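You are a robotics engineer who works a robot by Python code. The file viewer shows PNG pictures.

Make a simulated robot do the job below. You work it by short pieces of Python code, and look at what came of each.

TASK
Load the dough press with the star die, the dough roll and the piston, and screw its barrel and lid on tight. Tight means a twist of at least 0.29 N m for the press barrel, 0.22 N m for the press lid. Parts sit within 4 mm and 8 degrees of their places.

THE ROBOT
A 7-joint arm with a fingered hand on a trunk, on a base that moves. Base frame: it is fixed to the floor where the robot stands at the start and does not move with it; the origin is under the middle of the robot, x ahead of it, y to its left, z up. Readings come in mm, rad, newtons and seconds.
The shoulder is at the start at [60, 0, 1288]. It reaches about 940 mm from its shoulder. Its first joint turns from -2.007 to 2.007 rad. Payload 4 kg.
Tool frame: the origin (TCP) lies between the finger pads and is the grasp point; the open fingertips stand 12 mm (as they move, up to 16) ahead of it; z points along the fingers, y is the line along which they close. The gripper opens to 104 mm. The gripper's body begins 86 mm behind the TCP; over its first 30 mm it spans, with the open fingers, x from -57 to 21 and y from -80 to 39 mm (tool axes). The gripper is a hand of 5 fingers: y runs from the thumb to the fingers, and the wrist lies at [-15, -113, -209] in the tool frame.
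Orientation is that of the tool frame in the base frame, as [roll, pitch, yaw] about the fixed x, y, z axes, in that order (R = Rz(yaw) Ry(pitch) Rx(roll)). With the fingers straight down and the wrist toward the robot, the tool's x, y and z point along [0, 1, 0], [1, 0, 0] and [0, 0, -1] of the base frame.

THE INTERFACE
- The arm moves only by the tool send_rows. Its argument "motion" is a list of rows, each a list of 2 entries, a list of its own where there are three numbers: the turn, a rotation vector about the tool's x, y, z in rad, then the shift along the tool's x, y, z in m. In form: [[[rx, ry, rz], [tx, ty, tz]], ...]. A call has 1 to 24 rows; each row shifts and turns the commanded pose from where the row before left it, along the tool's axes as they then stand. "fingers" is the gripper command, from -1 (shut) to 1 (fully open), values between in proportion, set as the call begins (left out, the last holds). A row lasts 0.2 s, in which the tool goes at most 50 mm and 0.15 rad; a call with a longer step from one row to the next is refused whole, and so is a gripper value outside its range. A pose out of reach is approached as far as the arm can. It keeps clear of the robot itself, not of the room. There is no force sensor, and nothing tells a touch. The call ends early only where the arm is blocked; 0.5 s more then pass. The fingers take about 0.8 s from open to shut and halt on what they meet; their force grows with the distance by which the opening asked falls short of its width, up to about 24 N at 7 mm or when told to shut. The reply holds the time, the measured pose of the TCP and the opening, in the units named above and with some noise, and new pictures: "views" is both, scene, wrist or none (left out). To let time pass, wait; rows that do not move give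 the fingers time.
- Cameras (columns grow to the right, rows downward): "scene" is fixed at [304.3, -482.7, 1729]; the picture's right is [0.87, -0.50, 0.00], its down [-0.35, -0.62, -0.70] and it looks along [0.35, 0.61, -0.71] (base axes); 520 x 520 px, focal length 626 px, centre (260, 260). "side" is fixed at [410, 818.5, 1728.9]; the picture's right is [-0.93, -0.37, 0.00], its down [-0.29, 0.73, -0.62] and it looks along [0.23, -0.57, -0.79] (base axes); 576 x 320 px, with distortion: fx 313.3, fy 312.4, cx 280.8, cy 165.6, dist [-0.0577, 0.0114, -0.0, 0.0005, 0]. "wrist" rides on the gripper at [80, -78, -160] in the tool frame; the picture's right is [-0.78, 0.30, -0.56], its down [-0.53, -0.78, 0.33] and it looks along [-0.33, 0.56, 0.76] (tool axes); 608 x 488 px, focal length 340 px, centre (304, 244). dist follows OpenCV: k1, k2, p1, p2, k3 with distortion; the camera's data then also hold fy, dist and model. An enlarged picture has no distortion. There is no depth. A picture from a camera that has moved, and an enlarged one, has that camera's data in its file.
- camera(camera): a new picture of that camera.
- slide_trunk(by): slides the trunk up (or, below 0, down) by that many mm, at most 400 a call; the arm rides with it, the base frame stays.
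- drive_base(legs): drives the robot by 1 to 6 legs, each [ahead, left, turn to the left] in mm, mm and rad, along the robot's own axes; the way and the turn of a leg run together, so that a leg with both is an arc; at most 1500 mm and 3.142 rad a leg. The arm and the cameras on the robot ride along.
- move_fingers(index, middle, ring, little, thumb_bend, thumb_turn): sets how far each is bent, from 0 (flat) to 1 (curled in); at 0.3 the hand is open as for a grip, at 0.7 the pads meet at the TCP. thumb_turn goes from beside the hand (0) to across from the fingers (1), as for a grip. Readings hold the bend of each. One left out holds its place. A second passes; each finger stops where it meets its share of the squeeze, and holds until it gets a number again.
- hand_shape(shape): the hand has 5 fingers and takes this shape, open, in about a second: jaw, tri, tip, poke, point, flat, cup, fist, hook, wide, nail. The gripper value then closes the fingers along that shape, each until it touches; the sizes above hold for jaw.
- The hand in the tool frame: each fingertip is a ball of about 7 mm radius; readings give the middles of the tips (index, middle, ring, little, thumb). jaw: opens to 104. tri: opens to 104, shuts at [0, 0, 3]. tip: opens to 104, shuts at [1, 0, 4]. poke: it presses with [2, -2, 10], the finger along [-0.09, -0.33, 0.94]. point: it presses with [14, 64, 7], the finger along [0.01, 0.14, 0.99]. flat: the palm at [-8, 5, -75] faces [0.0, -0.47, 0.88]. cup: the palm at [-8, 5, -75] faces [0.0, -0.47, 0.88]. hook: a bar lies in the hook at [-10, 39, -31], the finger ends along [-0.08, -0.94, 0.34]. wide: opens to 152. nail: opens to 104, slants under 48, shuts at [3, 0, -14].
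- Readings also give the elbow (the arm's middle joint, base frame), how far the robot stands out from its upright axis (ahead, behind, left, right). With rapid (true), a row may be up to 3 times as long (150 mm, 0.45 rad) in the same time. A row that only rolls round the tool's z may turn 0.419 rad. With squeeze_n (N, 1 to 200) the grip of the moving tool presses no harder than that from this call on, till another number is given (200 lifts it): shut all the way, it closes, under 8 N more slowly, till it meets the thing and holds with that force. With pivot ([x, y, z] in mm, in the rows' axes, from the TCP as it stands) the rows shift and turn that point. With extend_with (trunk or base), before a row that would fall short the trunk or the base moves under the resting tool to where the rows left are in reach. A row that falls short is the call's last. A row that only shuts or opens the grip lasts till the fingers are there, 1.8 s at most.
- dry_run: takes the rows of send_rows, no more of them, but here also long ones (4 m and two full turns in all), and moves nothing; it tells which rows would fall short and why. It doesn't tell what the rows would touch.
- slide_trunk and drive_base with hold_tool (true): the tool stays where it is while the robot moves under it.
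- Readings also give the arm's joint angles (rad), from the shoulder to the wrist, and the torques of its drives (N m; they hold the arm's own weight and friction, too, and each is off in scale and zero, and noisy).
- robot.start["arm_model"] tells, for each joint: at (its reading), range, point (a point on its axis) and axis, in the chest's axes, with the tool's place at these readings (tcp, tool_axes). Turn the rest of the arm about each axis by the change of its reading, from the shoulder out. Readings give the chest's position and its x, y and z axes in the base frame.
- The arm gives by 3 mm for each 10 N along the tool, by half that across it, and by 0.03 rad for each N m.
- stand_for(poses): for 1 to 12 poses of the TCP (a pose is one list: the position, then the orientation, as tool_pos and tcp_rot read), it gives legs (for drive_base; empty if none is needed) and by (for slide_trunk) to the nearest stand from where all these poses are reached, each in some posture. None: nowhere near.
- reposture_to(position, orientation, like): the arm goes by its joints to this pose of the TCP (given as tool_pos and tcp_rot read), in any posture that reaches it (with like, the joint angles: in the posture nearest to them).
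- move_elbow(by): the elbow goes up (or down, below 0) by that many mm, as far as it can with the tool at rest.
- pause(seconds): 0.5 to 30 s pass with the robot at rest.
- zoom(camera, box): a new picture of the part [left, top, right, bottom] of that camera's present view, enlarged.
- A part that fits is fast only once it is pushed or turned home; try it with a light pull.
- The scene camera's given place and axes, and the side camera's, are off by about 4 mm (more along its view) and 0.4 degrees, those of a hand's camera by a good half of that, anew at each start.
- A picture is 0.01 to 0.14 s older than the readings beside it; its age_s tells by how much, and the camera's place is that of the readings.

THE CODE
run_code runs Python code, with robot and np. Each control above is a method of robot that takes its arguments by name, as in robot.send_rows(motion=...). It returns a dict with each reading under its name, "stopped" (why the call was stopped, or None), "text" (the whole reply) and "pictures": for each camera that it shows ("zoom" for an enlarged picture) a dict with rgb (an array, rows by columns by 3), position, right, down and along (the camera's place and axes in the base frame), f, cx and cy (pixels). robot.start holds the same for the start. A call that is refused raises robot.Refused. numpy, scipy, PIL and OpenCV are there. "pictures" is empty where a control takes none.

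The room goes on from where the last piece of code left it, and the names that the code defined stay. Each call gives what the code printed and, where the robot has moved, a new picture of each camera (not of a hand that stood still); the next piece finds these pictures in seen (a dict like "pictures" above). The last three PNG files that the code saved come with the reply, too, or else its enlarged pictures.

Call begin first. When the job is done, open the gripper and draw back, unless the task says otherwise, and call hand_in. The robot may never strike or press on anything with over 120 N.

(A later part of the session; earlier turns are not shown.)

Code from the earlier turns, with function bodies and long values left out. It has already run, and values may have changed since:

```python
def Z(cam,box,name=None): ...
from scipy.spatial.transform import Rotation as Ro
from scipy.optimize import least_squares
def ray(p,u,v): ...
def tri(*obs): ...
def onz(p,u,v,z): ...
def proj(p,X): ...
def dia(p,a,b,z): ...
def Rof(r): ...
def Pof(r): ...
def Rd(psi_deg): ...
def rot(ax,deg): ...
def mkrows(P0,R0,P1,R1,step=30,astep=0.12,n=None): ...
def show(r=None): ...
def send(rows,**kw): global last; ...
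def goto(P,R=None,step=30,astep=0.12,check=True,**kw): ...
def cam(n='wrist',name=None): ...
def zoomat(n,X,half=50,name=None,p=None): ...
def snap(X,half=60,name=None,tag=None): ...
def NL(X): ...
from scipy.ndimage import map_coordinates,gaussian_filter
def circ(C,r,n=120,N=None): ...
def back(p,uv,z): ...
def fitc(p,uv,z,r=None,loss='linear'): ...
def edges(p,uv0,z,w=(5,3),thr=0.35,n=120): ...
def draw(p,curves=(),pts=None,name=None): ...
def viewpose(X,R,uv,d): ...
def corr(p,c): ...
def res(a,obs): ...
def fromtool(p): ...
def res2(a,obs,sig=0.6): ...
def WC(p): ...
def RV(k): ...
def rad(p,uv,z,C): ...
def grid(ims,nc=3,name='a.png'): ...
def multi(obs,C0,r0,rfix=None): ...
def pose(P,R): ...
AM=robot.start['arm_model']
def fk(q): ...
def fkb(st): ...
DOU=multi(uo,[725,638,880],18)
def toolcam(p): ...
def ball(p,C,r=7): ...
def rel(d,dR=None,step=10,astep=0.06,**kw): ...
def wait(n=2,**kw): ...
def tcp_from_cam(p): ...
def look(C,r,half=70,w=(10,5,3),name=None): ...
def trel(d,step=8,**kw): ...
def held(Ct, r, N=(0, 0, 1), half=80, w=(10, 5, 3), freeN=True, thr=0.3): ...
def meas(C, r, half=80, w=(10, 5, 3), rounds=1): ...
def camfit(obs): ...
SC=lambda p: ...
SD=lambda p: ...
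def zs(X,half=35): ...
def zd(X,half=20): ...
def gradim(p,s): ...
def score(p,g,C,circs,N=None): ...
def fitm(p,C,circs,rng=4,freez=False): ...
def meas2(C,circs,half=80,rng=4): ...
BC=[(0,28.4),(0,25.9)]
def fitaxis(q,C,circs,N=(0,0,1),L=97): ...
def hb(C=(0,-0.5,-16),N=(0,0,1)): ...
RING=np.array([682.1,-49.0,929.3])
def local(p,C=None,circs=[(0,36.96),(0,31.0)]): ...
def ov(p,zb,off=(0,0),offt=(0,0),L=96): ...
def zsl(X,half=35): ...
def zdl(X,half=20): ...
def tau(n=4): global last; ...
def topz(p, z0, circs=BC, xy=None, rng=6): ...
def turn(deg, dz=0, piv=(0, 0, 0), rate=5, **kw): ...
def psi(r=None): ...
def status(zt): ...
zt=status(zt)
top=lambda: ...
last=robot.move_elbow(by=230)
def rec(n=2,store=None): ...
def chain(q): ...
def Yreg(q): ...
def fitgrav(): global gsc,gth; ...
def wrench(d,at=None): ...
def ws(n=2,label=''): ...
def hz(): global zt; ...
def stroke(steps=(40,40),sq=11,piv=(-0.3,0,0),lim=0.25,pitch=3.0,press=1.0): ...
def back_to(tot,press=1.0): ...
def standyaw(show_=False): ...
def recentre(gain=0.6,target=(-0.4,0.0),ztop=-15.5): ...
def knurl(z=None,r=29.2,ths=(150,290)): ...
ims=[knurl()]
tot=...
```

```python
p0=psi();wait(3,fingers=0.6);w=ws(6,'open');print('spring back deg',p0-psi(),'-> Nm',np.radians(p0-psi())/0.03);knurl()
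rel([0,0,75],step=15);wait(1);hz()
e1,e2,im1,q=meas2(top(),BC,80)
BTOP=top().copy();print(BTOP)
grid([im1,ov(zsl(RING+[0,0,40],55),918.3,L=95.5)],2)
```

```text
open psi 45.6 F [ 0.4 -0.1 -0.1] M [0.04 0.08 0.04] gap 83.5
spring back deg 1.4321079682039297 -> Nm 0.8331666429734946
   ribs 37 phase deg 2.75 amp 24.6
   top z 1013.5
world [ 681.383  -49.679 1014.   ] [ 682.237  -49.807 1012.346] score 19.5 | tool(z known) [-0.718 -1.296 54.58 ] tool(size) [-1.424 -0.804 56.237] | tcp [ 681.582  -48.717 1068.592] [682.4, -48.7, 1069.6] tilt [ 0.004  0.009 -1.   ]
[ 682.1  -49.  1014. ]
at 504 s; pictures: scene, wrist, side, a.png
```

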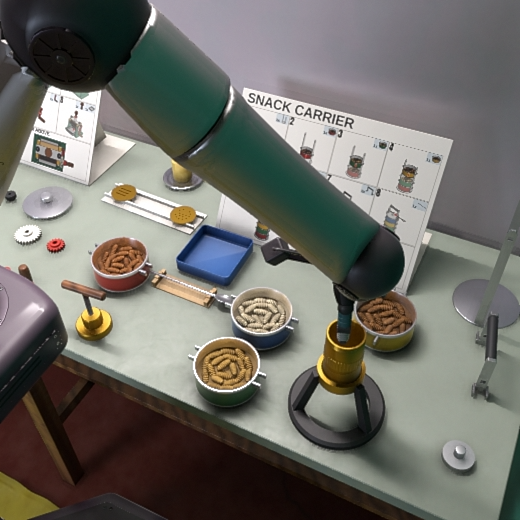

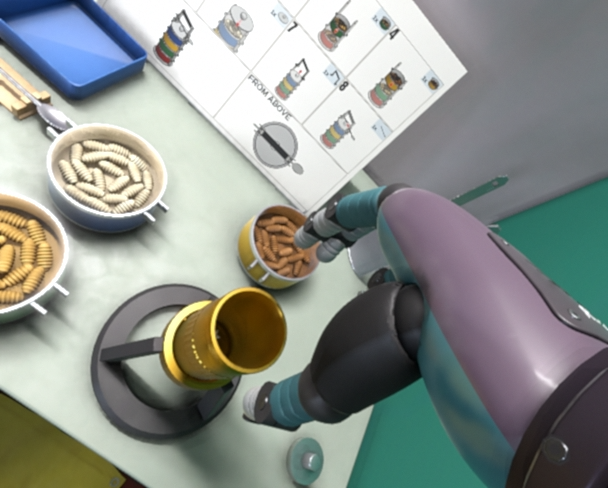

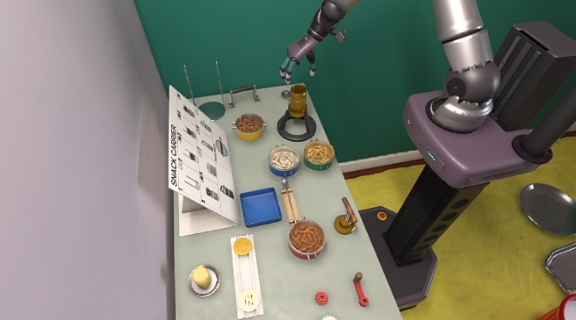

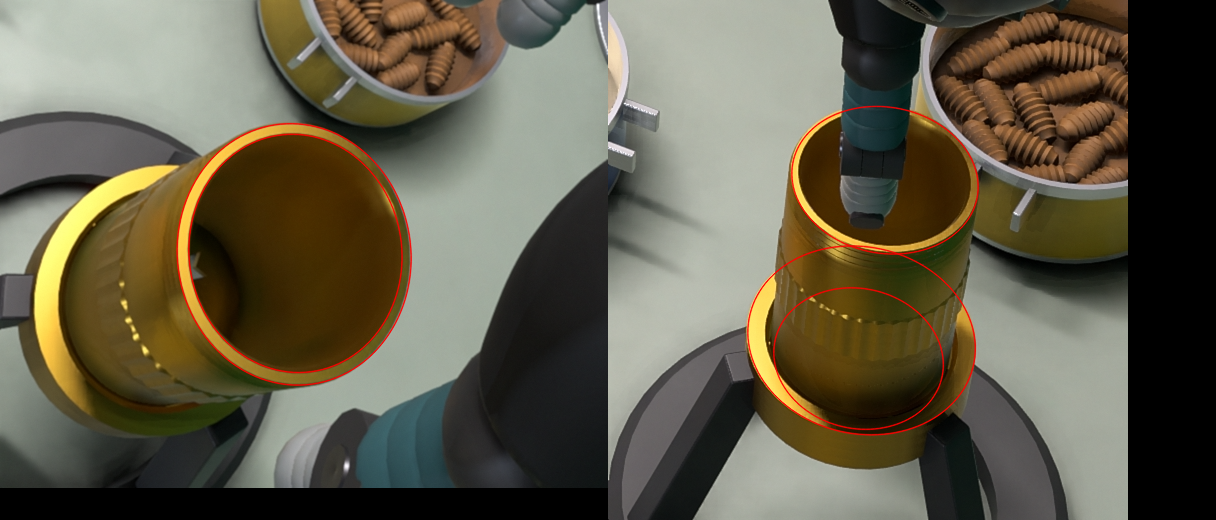

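```python
goto([660,150,1080],Rd(45),fingers=0.3)
goto([600,480,1020],Rd(45));show();print(NL(np.array(last['elbow'])))
goto([712,629,935],Rd(38),step=20);wait(1);show();print(NL(np.array(last['elbow'])))
e1,e2,im1=meas(DOU[:3],18.9,70,w=(8,4,2))
grid([im1,zd(DOU[:3],30)],2)
```

```text
t 509.6 pos [600.2, 477.6, 1022.7] psi 44.8 z [ 0.001 -0.002 -1.   ] gap 68.7 stop None 
   q [0.585, 1.1, 0.96, 1.815, 1.134, -0.597, -1.735] tau [0.02, -17.21, 6.0, -2.41, -0.54, 0.29, 0.07]
[ 492.755 -208.542 1439.2  ]
t 513.2 pos [711.5, 631.0, 932.5] psi 37.9 z [-0.004  0.003 -1.   ] gap 68.7 stop None 
   q [0.159, 1.522, 0.911, 0.911, 1.471, -0.613, -2.175] tau [-0.11, -23.92, 4.89, -3.09, -0.33, 0.51, 0.01]
[ 579.537  -88.234 1301.6  ]
n 62 world [717.979 632.927 878.955] r 18.92 | tool(z known) [-2.816  7.95  53.551] tool(size) [-2.748  7.881 53.373] | tcp [710.264 630.007 932.534] [711.5, 631.0, 932.5] tilt [-0.005  0.005 -1.   ]
at 513 s; pictures: scene, wrist, side, a.png
```

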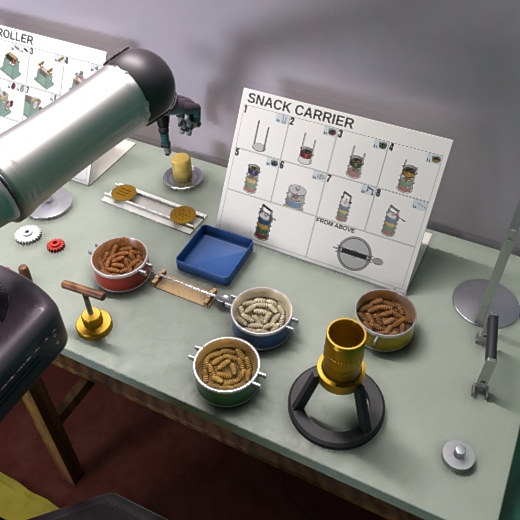

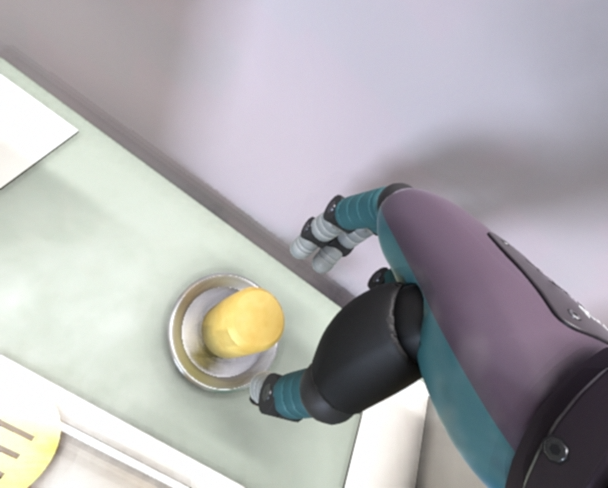

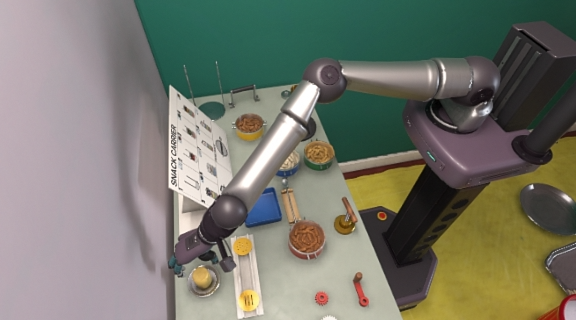

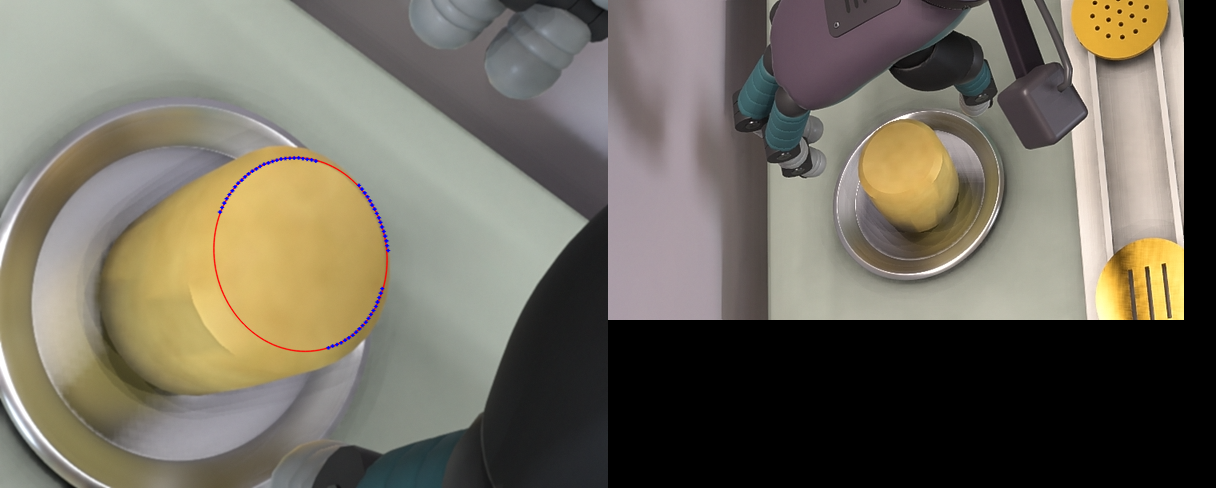

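```python
print('table back edge n',NL(back(WC(cam()),[(100,130),(290,272)],816).T[:,0]),NL(back(WC(cam()),[(290,272)],816)[0]))
wait(1,fingers=0.2)
trel([-2.8,7.2,25],step=9);wait(1);e1,e2,im1=meas(DOU[:3],18.9,70,w=(6,3,2))
trel([np.clip(e1[0],-2,2),np.clip(e1[1]-0.7,-2,2),e1[2]+8],step=7);wait(1);show();w=ws(1)
wait(4,fingers=-1,squeeze_n=6);wait(1);show();print(last['fingertips'])
q0=toolcam(Z('wrist',[190,240,370,385]))
rel([0,0,20],step=5);wait(1);q1=toolcam(Z('wrist',[190,240,370,385]))
dc=lambda q:draw(q,[circ([0,0.7,-8],18.9),circ([0,0.7,-5],22),circ([0,0.7,48],22)])
grid([dc(q0),dc(q1),zs(DOU[:3],30),zd(DOU[:3],25)],2)
```

```text
table back edge n [1036.53   290.542  816.   ] [1032.39    85.908  816.   ]
n 63 world [718.96  633.469 878.955] r 18.83 | tool(z known) [ 1.04   0.477 27.131] tool(size) [ 0.758  0.751 27.806] | tcp [719.362 632.236 906.079] [720.0, 633.2, 907.3] tilt [-0.005  0.004 -1.   ]
t 517.6 pos [719.0, 634.0, 870.9] psi 38.1 z [-0.005  0.002 -1.   ] gap 62.4 stop None 
   q [0.103, 1.662, 0.897, 0.745, 1.47, -0.548, -2.229] tau [-0.53, -23.73, 4.08, -3.13, -0.33, 0.6, 0.04]
 psi 38.1 F [-0.9 -1.4  1. ] M [ 0.22 -0.04  0.06] gap 62.4
t 520.5 pos [719.2, 634.1, 870.9] psi 38.1 z [-0.005  0.002 -1.   ] gap 37.3 stop None 
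   q [0.103, 1.662, 0.897, 0.745, 1.47, -0.548, -2.229] tau [-0.41, -24.11, 3.81, -2.98, -0.41, 0.62, 0.09]
[[9.2, 24.5, 4.3], [-9.0, 24.2, 4.9], [-25.1, -6.1, -64.7], [-35.8, -5.7, -69.2], [-0.5, -28.7, 3.5]]
at 522 s; pictures: scene, wrist, side, a.png
```

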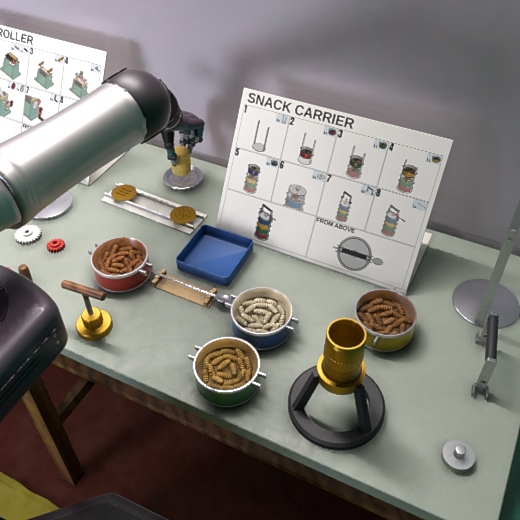

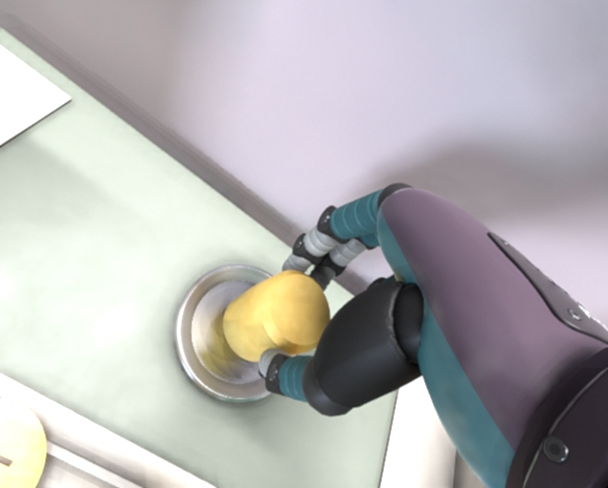

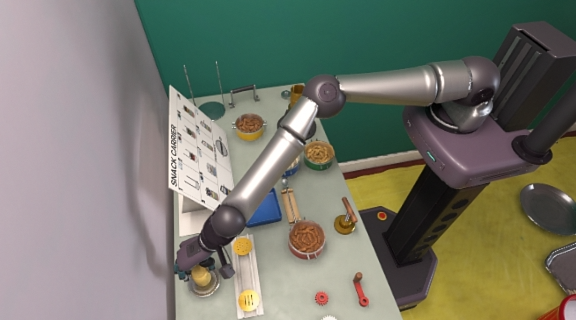

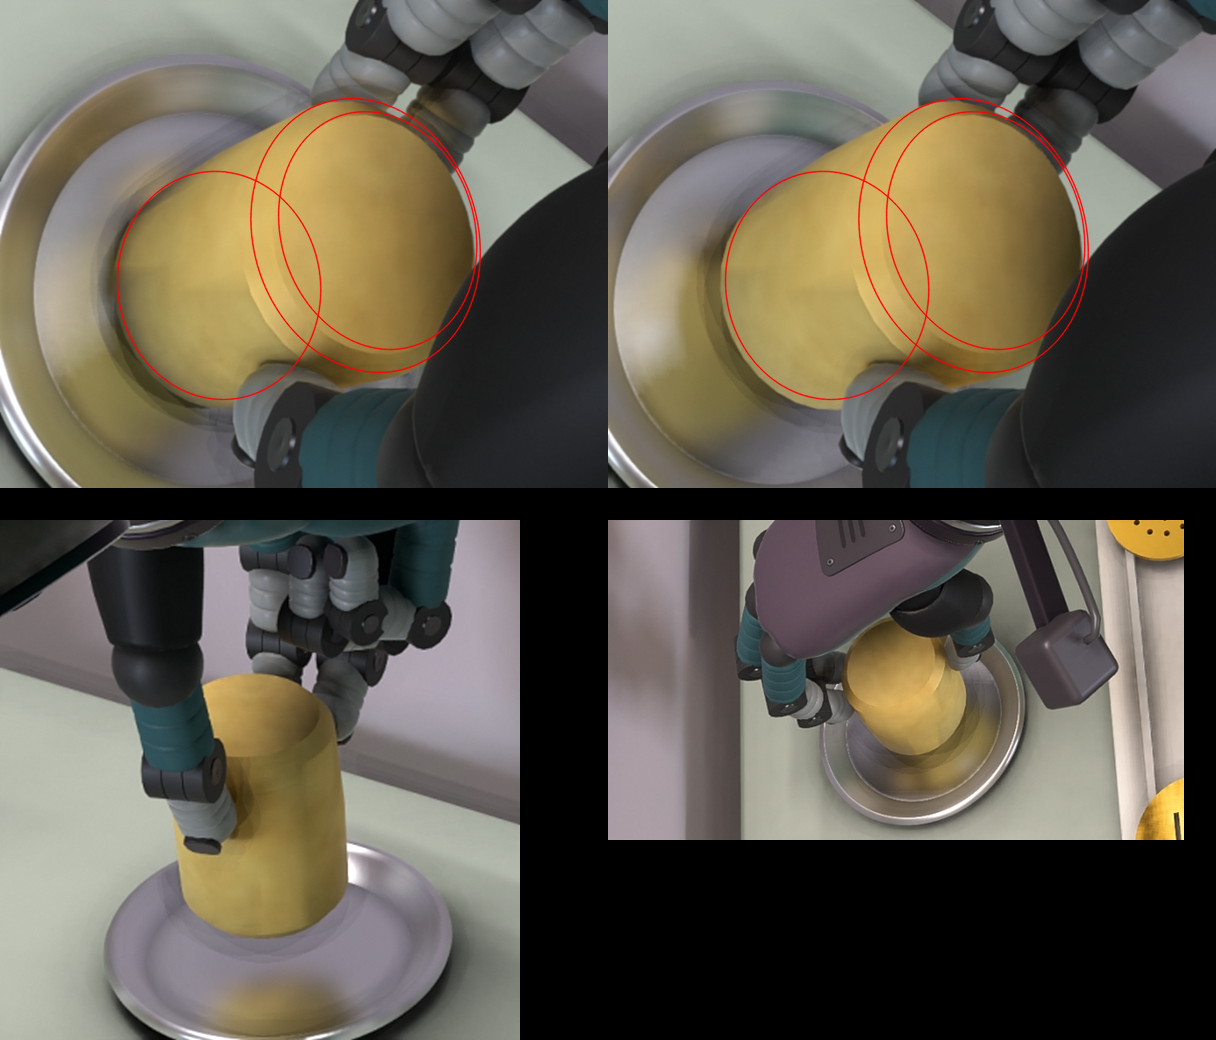

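```python
rel([-15,-10,80],step=20)
goto([600,480,1060],Rd(42),step=25);goto([650,170,1110],Rd(42),step=25)
goto([682,-49,1105],Rd(42),step=25);rel([0,0,-25],step=8);wait(1);show();print(NL(np.array(last['elbow'])))
e1,e2,im1,q=meas2(top(),BC,80)
q1=toolcam(Z('wrist',[190,240,370,385]))
def ovd(p,zb):
    return draw(p,[circ([*RING[:2],1013.5],28.4),circ([*RING[:2],zb+3],21.5),circ([*RING[:2],zb+60],18.9)])
zb=Pof(last)[2]-52
grid([im1,dc(q1),ovd(zsl([*RING[:2],1035],42),zb),ovd(zdl([*RING[:2],1045],20),zb)],2)
```

```text
Traceback (most recent call last):
  File "code56", line 4, in <module>
    goto([682,-49,1105],Rd(42),step=25);rel([0,0,-25],step=8);wait(1);show();print(NL(np.array(last['elbow'])))
    ~~~~^^^^^^^^^^^^^^^^^^^^^^^^^^^^^^^
  File "code7", line 30, in goto
    if not t.startswith('every row is in reach'): raise Exception(t)
                                                  ^^^^^^^^^^^^^^^^^^
Exception: would fall short: row 2, 3, 4, 5, 6, 7, 8, 9 (row 2: joint 7 at its end (1 is at the shoulder); short by 4.0 mm and 0.0 rad; another posture of the arm reaches the last pose; with extend_with the robot looks for a place from which the rows are in reach)
fingertips at the last pose, as now bent (base frame): [[696.0, -25.0, 1103.0], [708.0, -39.0, 1103.0], [697.0, -69.0, 1173.0], [704.0, -79.0, 1177.0], [661.0, -68.0, 1104.0]]
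at 531 s; pictures: scene, wrist, side
```

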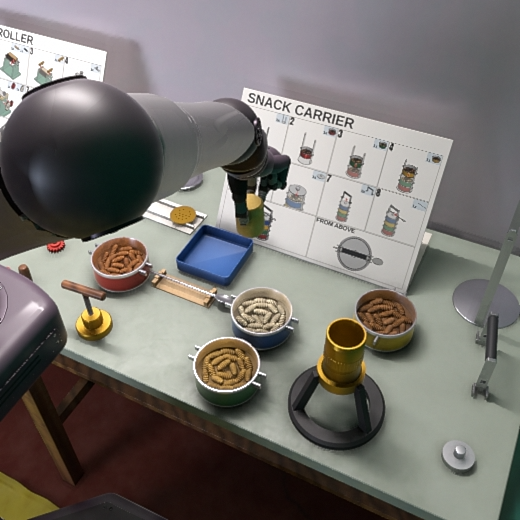

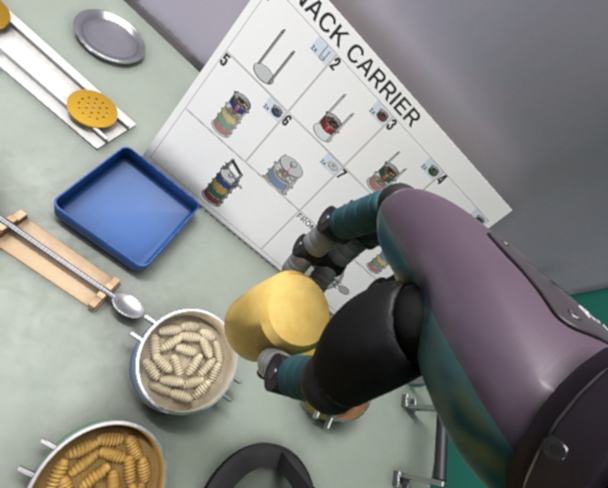

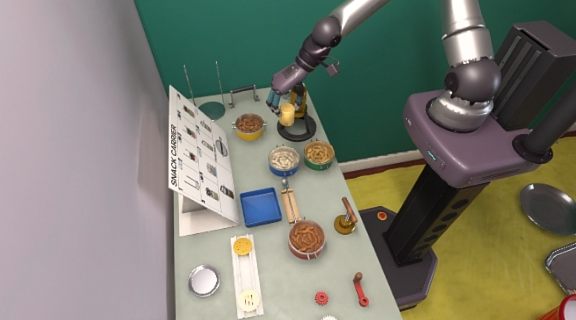

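```python
show();print(NL(np.array(last['elbow'])))
def dry(P,R,n=12):
    t=robot.dry_run(motion=mkrows(Pof(last),Rof(last),P,R,n=n))['text'];return t.split('\n')[0][:260]
for a_ in [-20,0,15,30,42,60,80]:
    print(a_,dry([682,-49,1100],Rd(a_)))
```

```text
t 530.6 pos [648.2, 168.5, 1107.6] psi 41.9 z [-0.001  0.002 -1.   ] gap 37.7 stop None 
   q [1.616, 0.946, 1.25, 2.056, 1.92, -0.405, -2.953] tau [-0.81, -12.65, 5.76, -3.51, -0.12, 1.11, 0.1]
[ 222.137 -321.937 1491.2  ]
-20 every row is in reach
0 every row is in reach
15 every row is in reach
30 would fall short: row 6, 7, 8, 9, 10, 11, 12 (row 6: joint 7 at its end (1 is at the shoulder); short by 17.0 mm and 0.017 rad; another posture of the arm reaches the last pose; with extend_with the robot looks for a place from which the rows are in reach)
42 would fall short: row 3, 4, 5, 6, 7, 8, 9, 10, 11, 12 (row 3: joint 7 at its end (1 is at the shoulder); short by 8.0 mm and 0.0 rad; another posture of the arm reaches the last pose; with extend_with the robot looks for a place from which the rows are in reac
60 would fall short: row 2, 3, 4, 5, 6, 7, 8, 9, 10, 11, 12 (row 2: joint 7 at its end (1 is at the shoulder); short by 9.0 mm and 0.017 rad; another posture of the arm reaches the last pose; with extend_with the robot looks for a place from which the rows are in
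80 would fall short: row 2, 3, 4, 5, 6, 7, 8, 9, 10, 11, 12 (row 2: joint 7 at its end (1 is at the shoulder); short by 17.0 mm and 0.052 rad; another posture of the arm reaches the last pose; with extend_with the robot looks for a place from which the rows are i
at 531 s; pictures: scene, wrist, side
```

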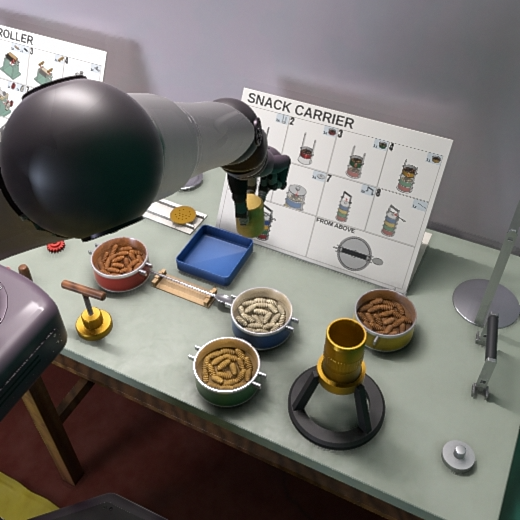

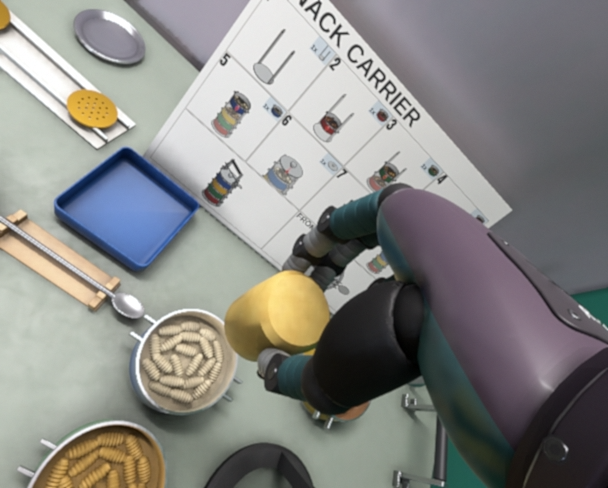

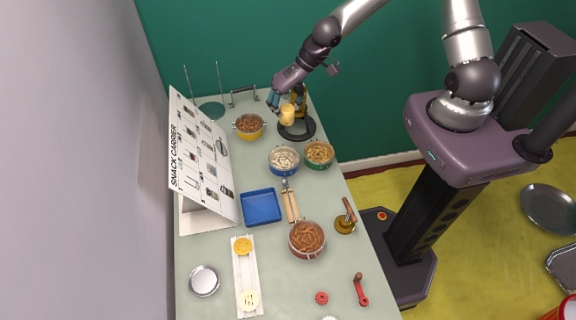

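```python
goto([682,-49,1105],Rd(-10),step=20,astep=0.08);show();print(NL(np.array(last['elbow'])))
goto([682,-49,1080],Rd(-10),step=8);wait(1);show()
e1,e2,im1,q=meas2(top(),BC,80)
q1=toolcam(Z('wrist',[190,240,370,385]))
def ovd(p,zb):
    return draw(p,[circ([*RING[:2],1013.5],28.4),circ([*RING[:2],zb+3],21.5),circ([*RING[:2],zb+60],18.9)])
zb=Pof(last)[2]-52
grid([im1,dc(q1),ovd(zsl([*RING[:2],1035],42),zb),ovd(zdl([*RING[:2],1045],20),zb)],2)
```

```text
t 533.8 pos [681.7, -49.5, 1107.0] psi -9.8 z [ 0.004 -0.009 -1.   ] gap 36.8 stop None 
   q [1.602, 0.635, 0.747, 1.984, 1.566, -0.229, -1.963] tau [0.0, -14.49, 3.48, -4.66, -0.14, 0.53, 0.01]
[ 228.639 -245.995 1565.9  ]
t 535.6 pos [686.1, -48.0, 1078.7] psi -9.9 z [ 0.001  0.005 -1.   ] gap 36.8 stop None 
   q [1.585, 0.717, 0.73, 1.977, 1.319, -0.244, -1.747] tau [-0.33, -14.6, 3.66, -4.38, -0.25, 0.19, 0.08]
world [ 680.682  -48.782 1014.   ] [ 680.757  -48.895 1013.621] score 11.8 | tool(z known) [-2.037 -2.045 66.278] tool(size) [-2.137 -1.952 66.656] | tcp [ 683.006  -47.38  1080.285] [686.1, -48.0, 1078.7] tilt [ 0.001  0.004 -1.   ]
at 536 s; pictures: scene, wrist, side, a.png
```

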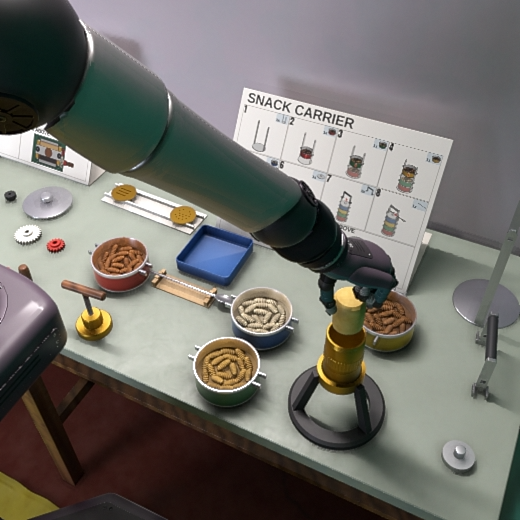

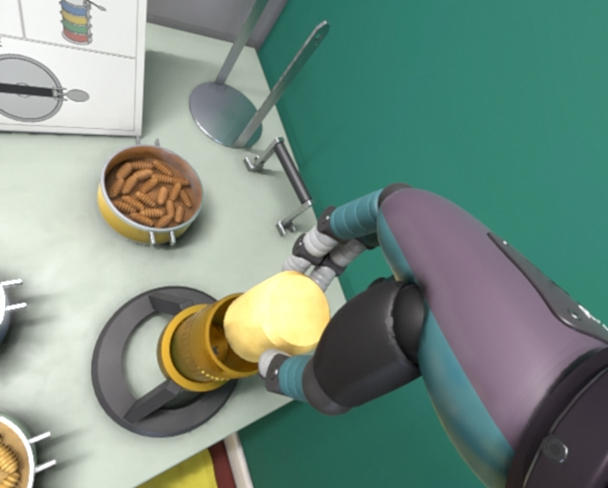

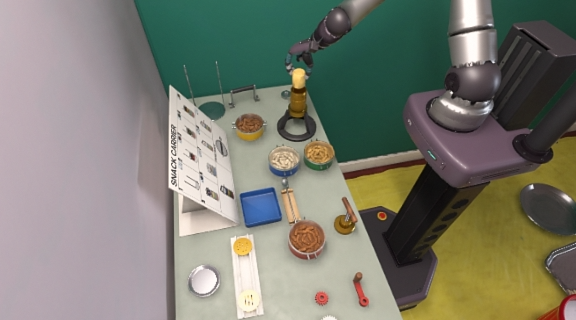

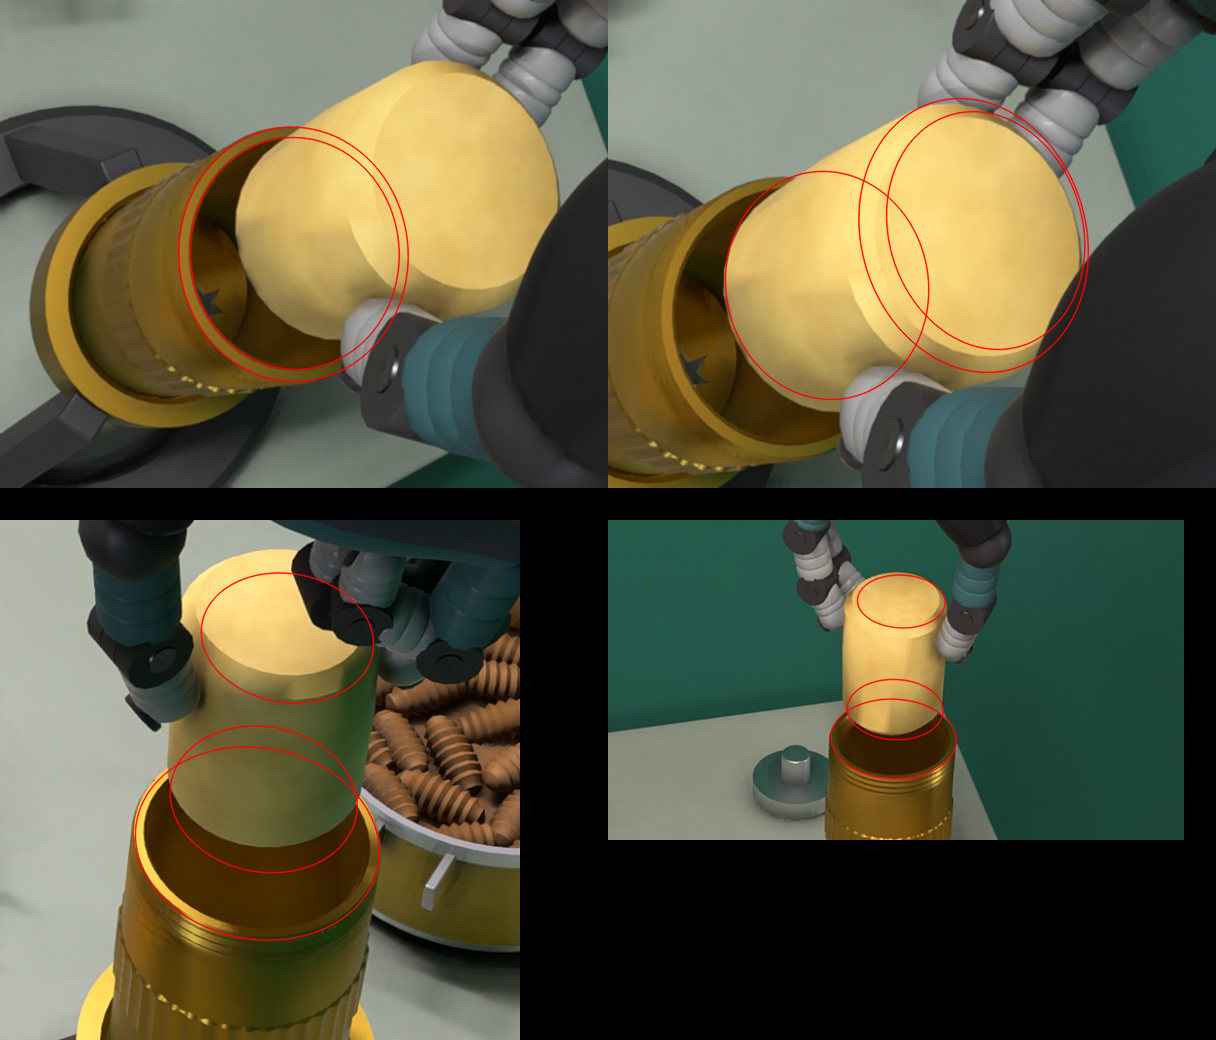

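```python
trel([-2.4,-1.0,4]);trel([0,0,11],step=4);wait(1);w=ws(1);zb=Pof(last)[2]-50
ims=[ovd(zsl([*RING[:2],1030],42),zb),ovd(zdl([*RING[:2],1035],20),zb)]
for i in range(4):
    trel([0,0,9],step=4);w=ws(1);print(last['tool_pos'])
    if w[2]<-4: break
e1,e2,im1,q=meas2(top(),BC,80);zb=Pof(last)[2]-50
grid(ims+[im1,ovd(zsl([*RING[:2],1020],42),zb),ovd(zdl([*RING[:2],1020],20),zb)],3)
```

```text
psi -9.9 F [-0.2  0.2  2. ] M [ 0.    0.23 -0.01] gap 36.8
 psi -9.9 F [ 0.4 -0.2  1.7] M [0.08 0.31 0.02] gap 36.8
[682.7, -50.1, 1055.7]
 psi -9.9 F [ 0.4 -0.3  1.8] M [0.1  0.46 0.04] gap 36.8
[682.5, -50.6, 1047.2]
 psi -9.9 F [-0.5  0.   1.5] M [0.03 0.02 0.  ] gap 36.8
[683.1, -50.1, 1037.7]
 psi -9.9 F [-0.1  0.3  1.4] M [-0.02  0.15 -0.02] gap 36.4
[683.6, -50.1, 1029.7]
world [ 681.39   -48.356 1014.   ] [ 681.406  -48.369 1013.958] score 9.9 | tool(z known) [ 1.215 -1.182 15.868] tool(size) [ 1.205 -1.164 15.91 ] | tcp [ 682.298  -49.845 1029.863] [683.6, -50.1, 1029.7] tilt [ 0.003  0.006 -1.   ]
at 545 s; pictures: scene, wrist, side, a.png
```

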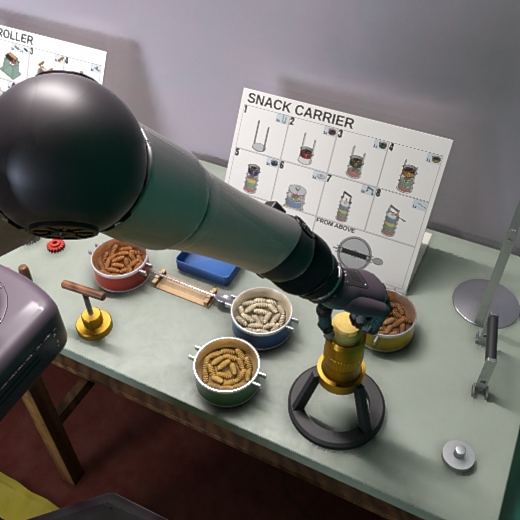

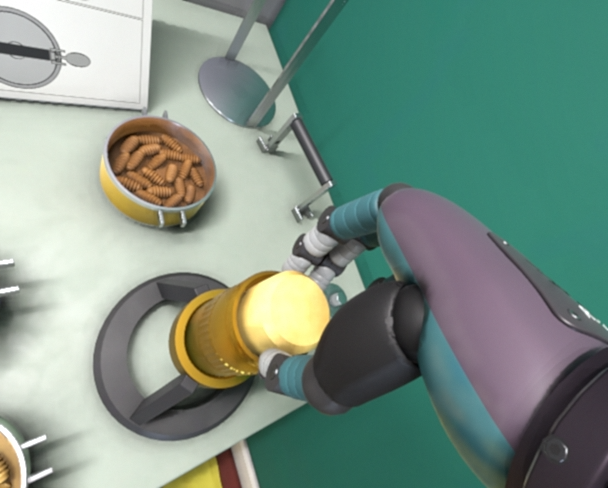

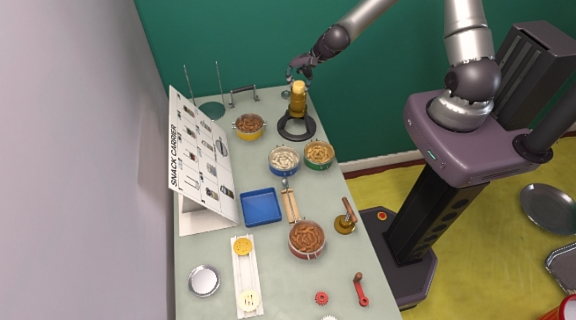

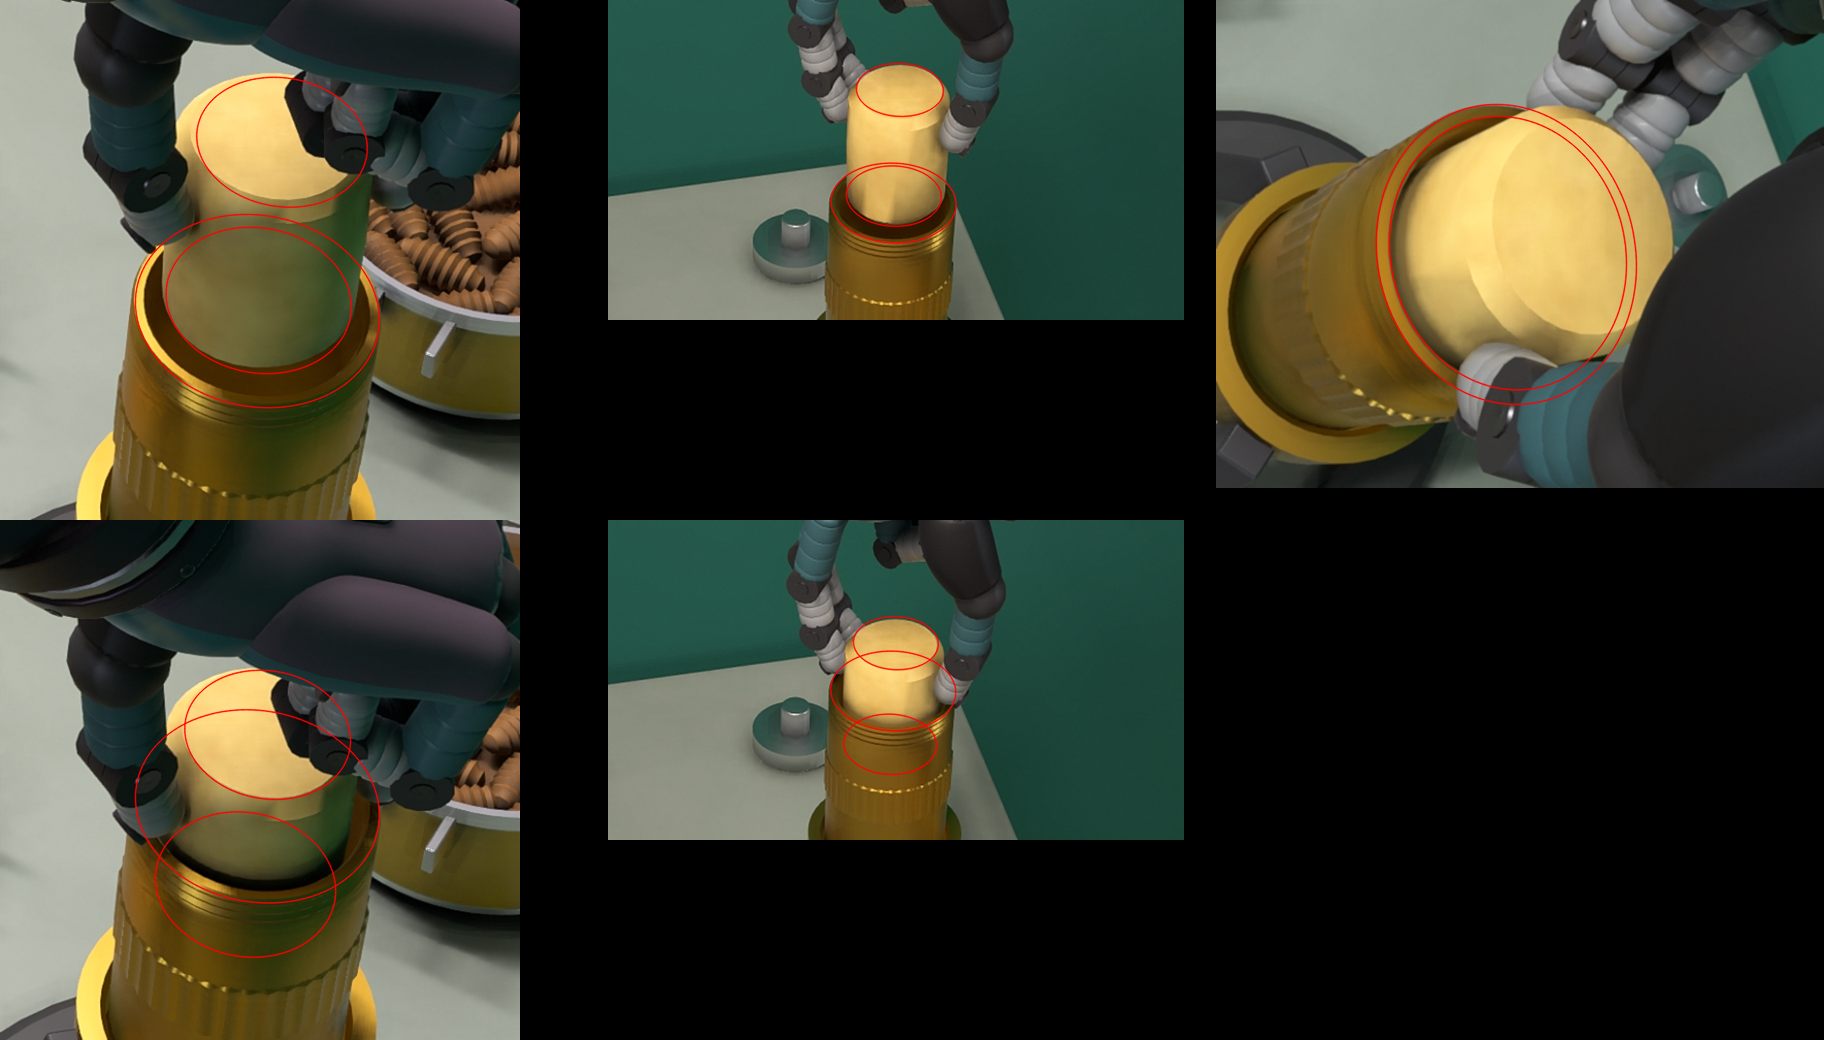

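```python
trel([0.3,0,3.2]);w=ws(1)
wait(4,fingers=0.1);rel([0,0,50],step=12)
P=viewpose([*RING[:2],1000],Rd(-10),(130,350),230);print(P);goto(P,Rd(-10));wait(1);show()
p=cam();z=WC(zoomat('wrist',[*RING[:2],1000],70,None,WC(p)))
print('cam',z['position'])
zl=local(z,top(),BC)
pts,C1,r1=edges(zl,proj(zl,circ([*RING[:2],978],18.9,12)),978,w=(14,6,3));print(len(pts),C1,r1,'z from size',zl['position'][2]-(zl['position'][2]-978)*18.9/r1)
grid([z,draw(zl,[circ(top(),28.4),circ(C1,r1)],pts)],2)
```

```text
psi -9.9 F [-0.4  0.4  0.8] M [-0.09  0.04 -0.05] gap 36.4
[ 716.202 -116.254 1066.939]
t 550.9 pos [714.8, -116.3, 1068.6] psi -9.9 z [ 0.001  0.005 -1.   ] gap 59.6 stop None 
   q [1.641, 0.845, 0.707, 1.773, 1.77, -0.215, -2.337] tau [-0.99, -16.16, 3.64, -4.87, -0.2, 0.75, 0.09]
cam [ 653.866  -25.077 1228.187]
local shift [-0.175  1.502  0.   ]
120 [682.567 -50.907 978.   ] 18.703279408352966 z from size 975.3685384552246
at 551 s; pictures: scene, wrist, side, a.png
```

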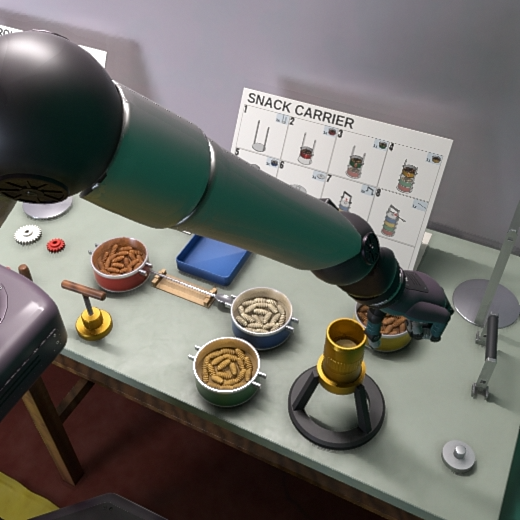

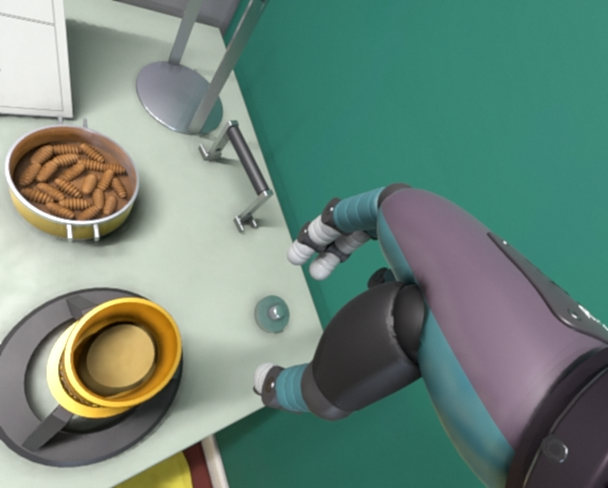

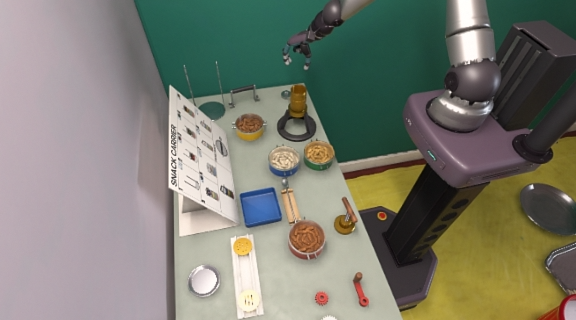

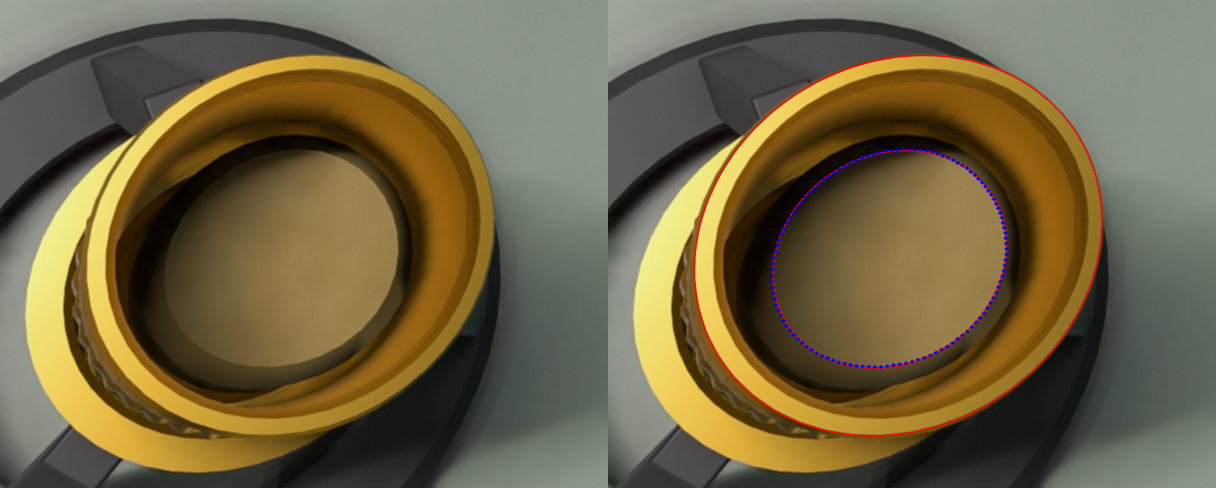

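```python
goto([700,-130,1130],Rd(-10),fingers=-0.2)
last=robot.move_elbow(by=80);show();print(NL(np.array(last['elbow'])))
for a_ in [0,10,20,30]:
    print(a_,dry([785,-205,1050],Rd(a_)))
```

```text
t 553.3 pos [701.2, -129.5, 1129.3] psi -9.9 z [-0.004 -0.002 -1.   ] gap 42.0 stop None 
   q [1.723, 0.698, 0.761, 1.784, 2.335, -0.271, -2.871] tau [-0.7, -15.62, 3.39, -5.19, 0.01, 0.97, 0.0]
[ 196.649 -259.216 1555.5  ]
0 would fall short: row 11, 12 (row 11: joint 7 at its end (1 is at the shoulder); short by 4.0 mm and 0.0 rad; another posture of the arm reaches the last pose; with extend_with the robot looks for a place from which the rows are in reach)
10 would fall short: row 8, 9, 10, 11, 12 (row 8: joint 1, 7 at its end (1 is at the shoulder); short by 8.0 mm and 0.017 rad; another posture of the arm reaches the last pose; with extend_with the robot looks for a place from which the rows are in reach)
20 would fall short: row 6, 7, 8, 9, 10, 11, 12 (row 6: joint 1, 7 at its end (1 is at the shoulder); short by 7.0 mm and 0.035 rad; another posture of the arm reaches the last pose; with extend_with the robot looks for a place from which the rows are in reach)
30 would fall short: row 5, 6, 7, 8, 9, 10, 11, 12 (row 5: joint 1, 7 at its end (1 is at the shoulder); short by 12.0 mm and 0.07 rad; another posture of the arm reaches the last pose; with extend_with the robot looks for a place from which the rows are in reach
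at 553 s; pictures: scene, wrist, side
```

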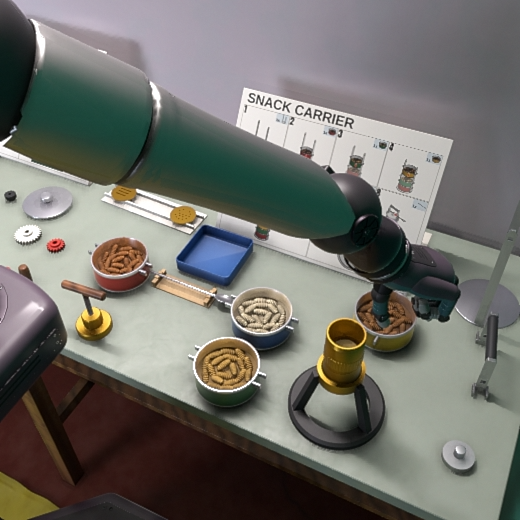

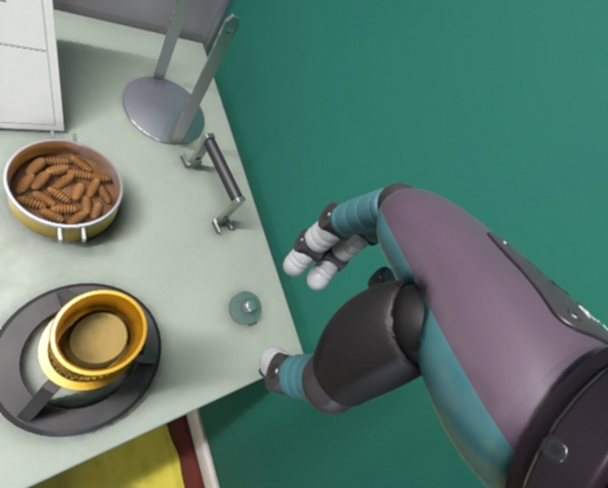

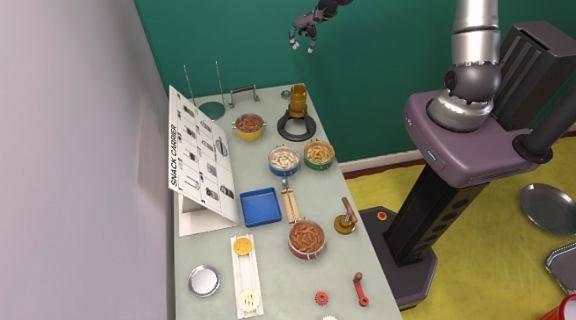

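```python
def ik(P,R,q0,q3=0.1):
    A=np.array(last['chest axes']).T;c=np.array(last['chest position'])
    def f(q):
        p,r,_=fk(q);return np.r_[(A@p+c-P),Ro.from_matrix(A@r@R.T).as_rotvec()*300,(q[2]-q3)*30]
    rg=np.array(AM['range']);s=least_squares(f,np.clip(q0,rg[:,0]+.01,rg[:,1]-.01),bounds=(rg[:,0],rg[:,1]));return s.x,s.cost
q0=[1.2,0.8,0.1,1.6,0.8,0.6,-2.0]
for P,a_ in [([660,60,1200],30),([785,-205,1050],10),([794,-222,838],10),([794,-222,838],20),([682,-49,1030],20)]:
    q,c=ik(np.array(P),Rd(a_),q0);A=np.array(last['chest axes']).T;pts=fk(q)[2]@A.T+np.array(last['chest position']);print(P,a_,q,round(c,2),'elbow',NL(pts[3]),'wrist',NL(pts[5]))
goto([660,60,1200],Rd(-10));show()
q,c=ik(np.array([660,60,1200.]),Rd(30),q0)
last=robot.reposture_to(position=[660,60,1200],orientation=list(map(float,Ro.from_matrix(Rd(30)).as_euler('xyz'))),like=list(map(float,q)));show()
```

```text
[660, 60, 1200] 30 [ 0.998  0.273  0.1    1.952  0.814  0.608 -1.431] 0.0 elbow [ 284.748 -117.438 1621.906] wrist [ 463.873 -330.098 1409.202]
[785, -205, 1050] 10 [ 1.302  1.008  0.1    1.219  0.732  0.582 -1.386] 0.0 elbow [ 314.187 -323.146 1471.489] wrist [ 421.805 -579.867 1259.203]
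[794, -222, 838] 10 [ 1.304  1.527  0.1    0.857  0.906  0.497 -1.641] 0.0 elbow [ 328.373 -374.794 1300.135] wrist [ 419.606 -598.967 1047.198]
[794, -222, 838] 20 [ 1.314  1.576  0.1    0.738  0.807  0.656 -1.681] 0.0 elbow [ 324.92  -376.095 1282.983] wrist [ 415.492 -618.49  1047.198]
[682, -49, 1030] 20 [ 1.195  0.757  0.1    1.851  1.359  0.422 -2.12 ] 0.0 elbow [ 323.164 -261.147 1539.34 ] wrist [ 421.006 -412.455 1239.193]
t 555.3 pos [659.1, 59.2, 1199.6] psi -10.1 z [-0.002 -0.007 -1.   ] gap 41.9 stop None 
   q [1.428, 0.25, 0.791, 2.077, 2.354, -0.321, -2.386] tau [-0.98, -9.09, 1.36, -6.53, -0.11, 0.6, 0.07]
t 557.9 pos [661.9, 59.6, 1199.7] psi 30.1 z [ 0.002 -0.    -1.   ] gap 41.9 stop None 
   q [1.025, 0.283, 0.129, 1.951, 0.815, 0.599, -1.438] tau [-0.73, -11.38, -0.07, -6.5, 0.41, -0.03, 0.05]
at 558 s; pictures: scene, wrist, side
```

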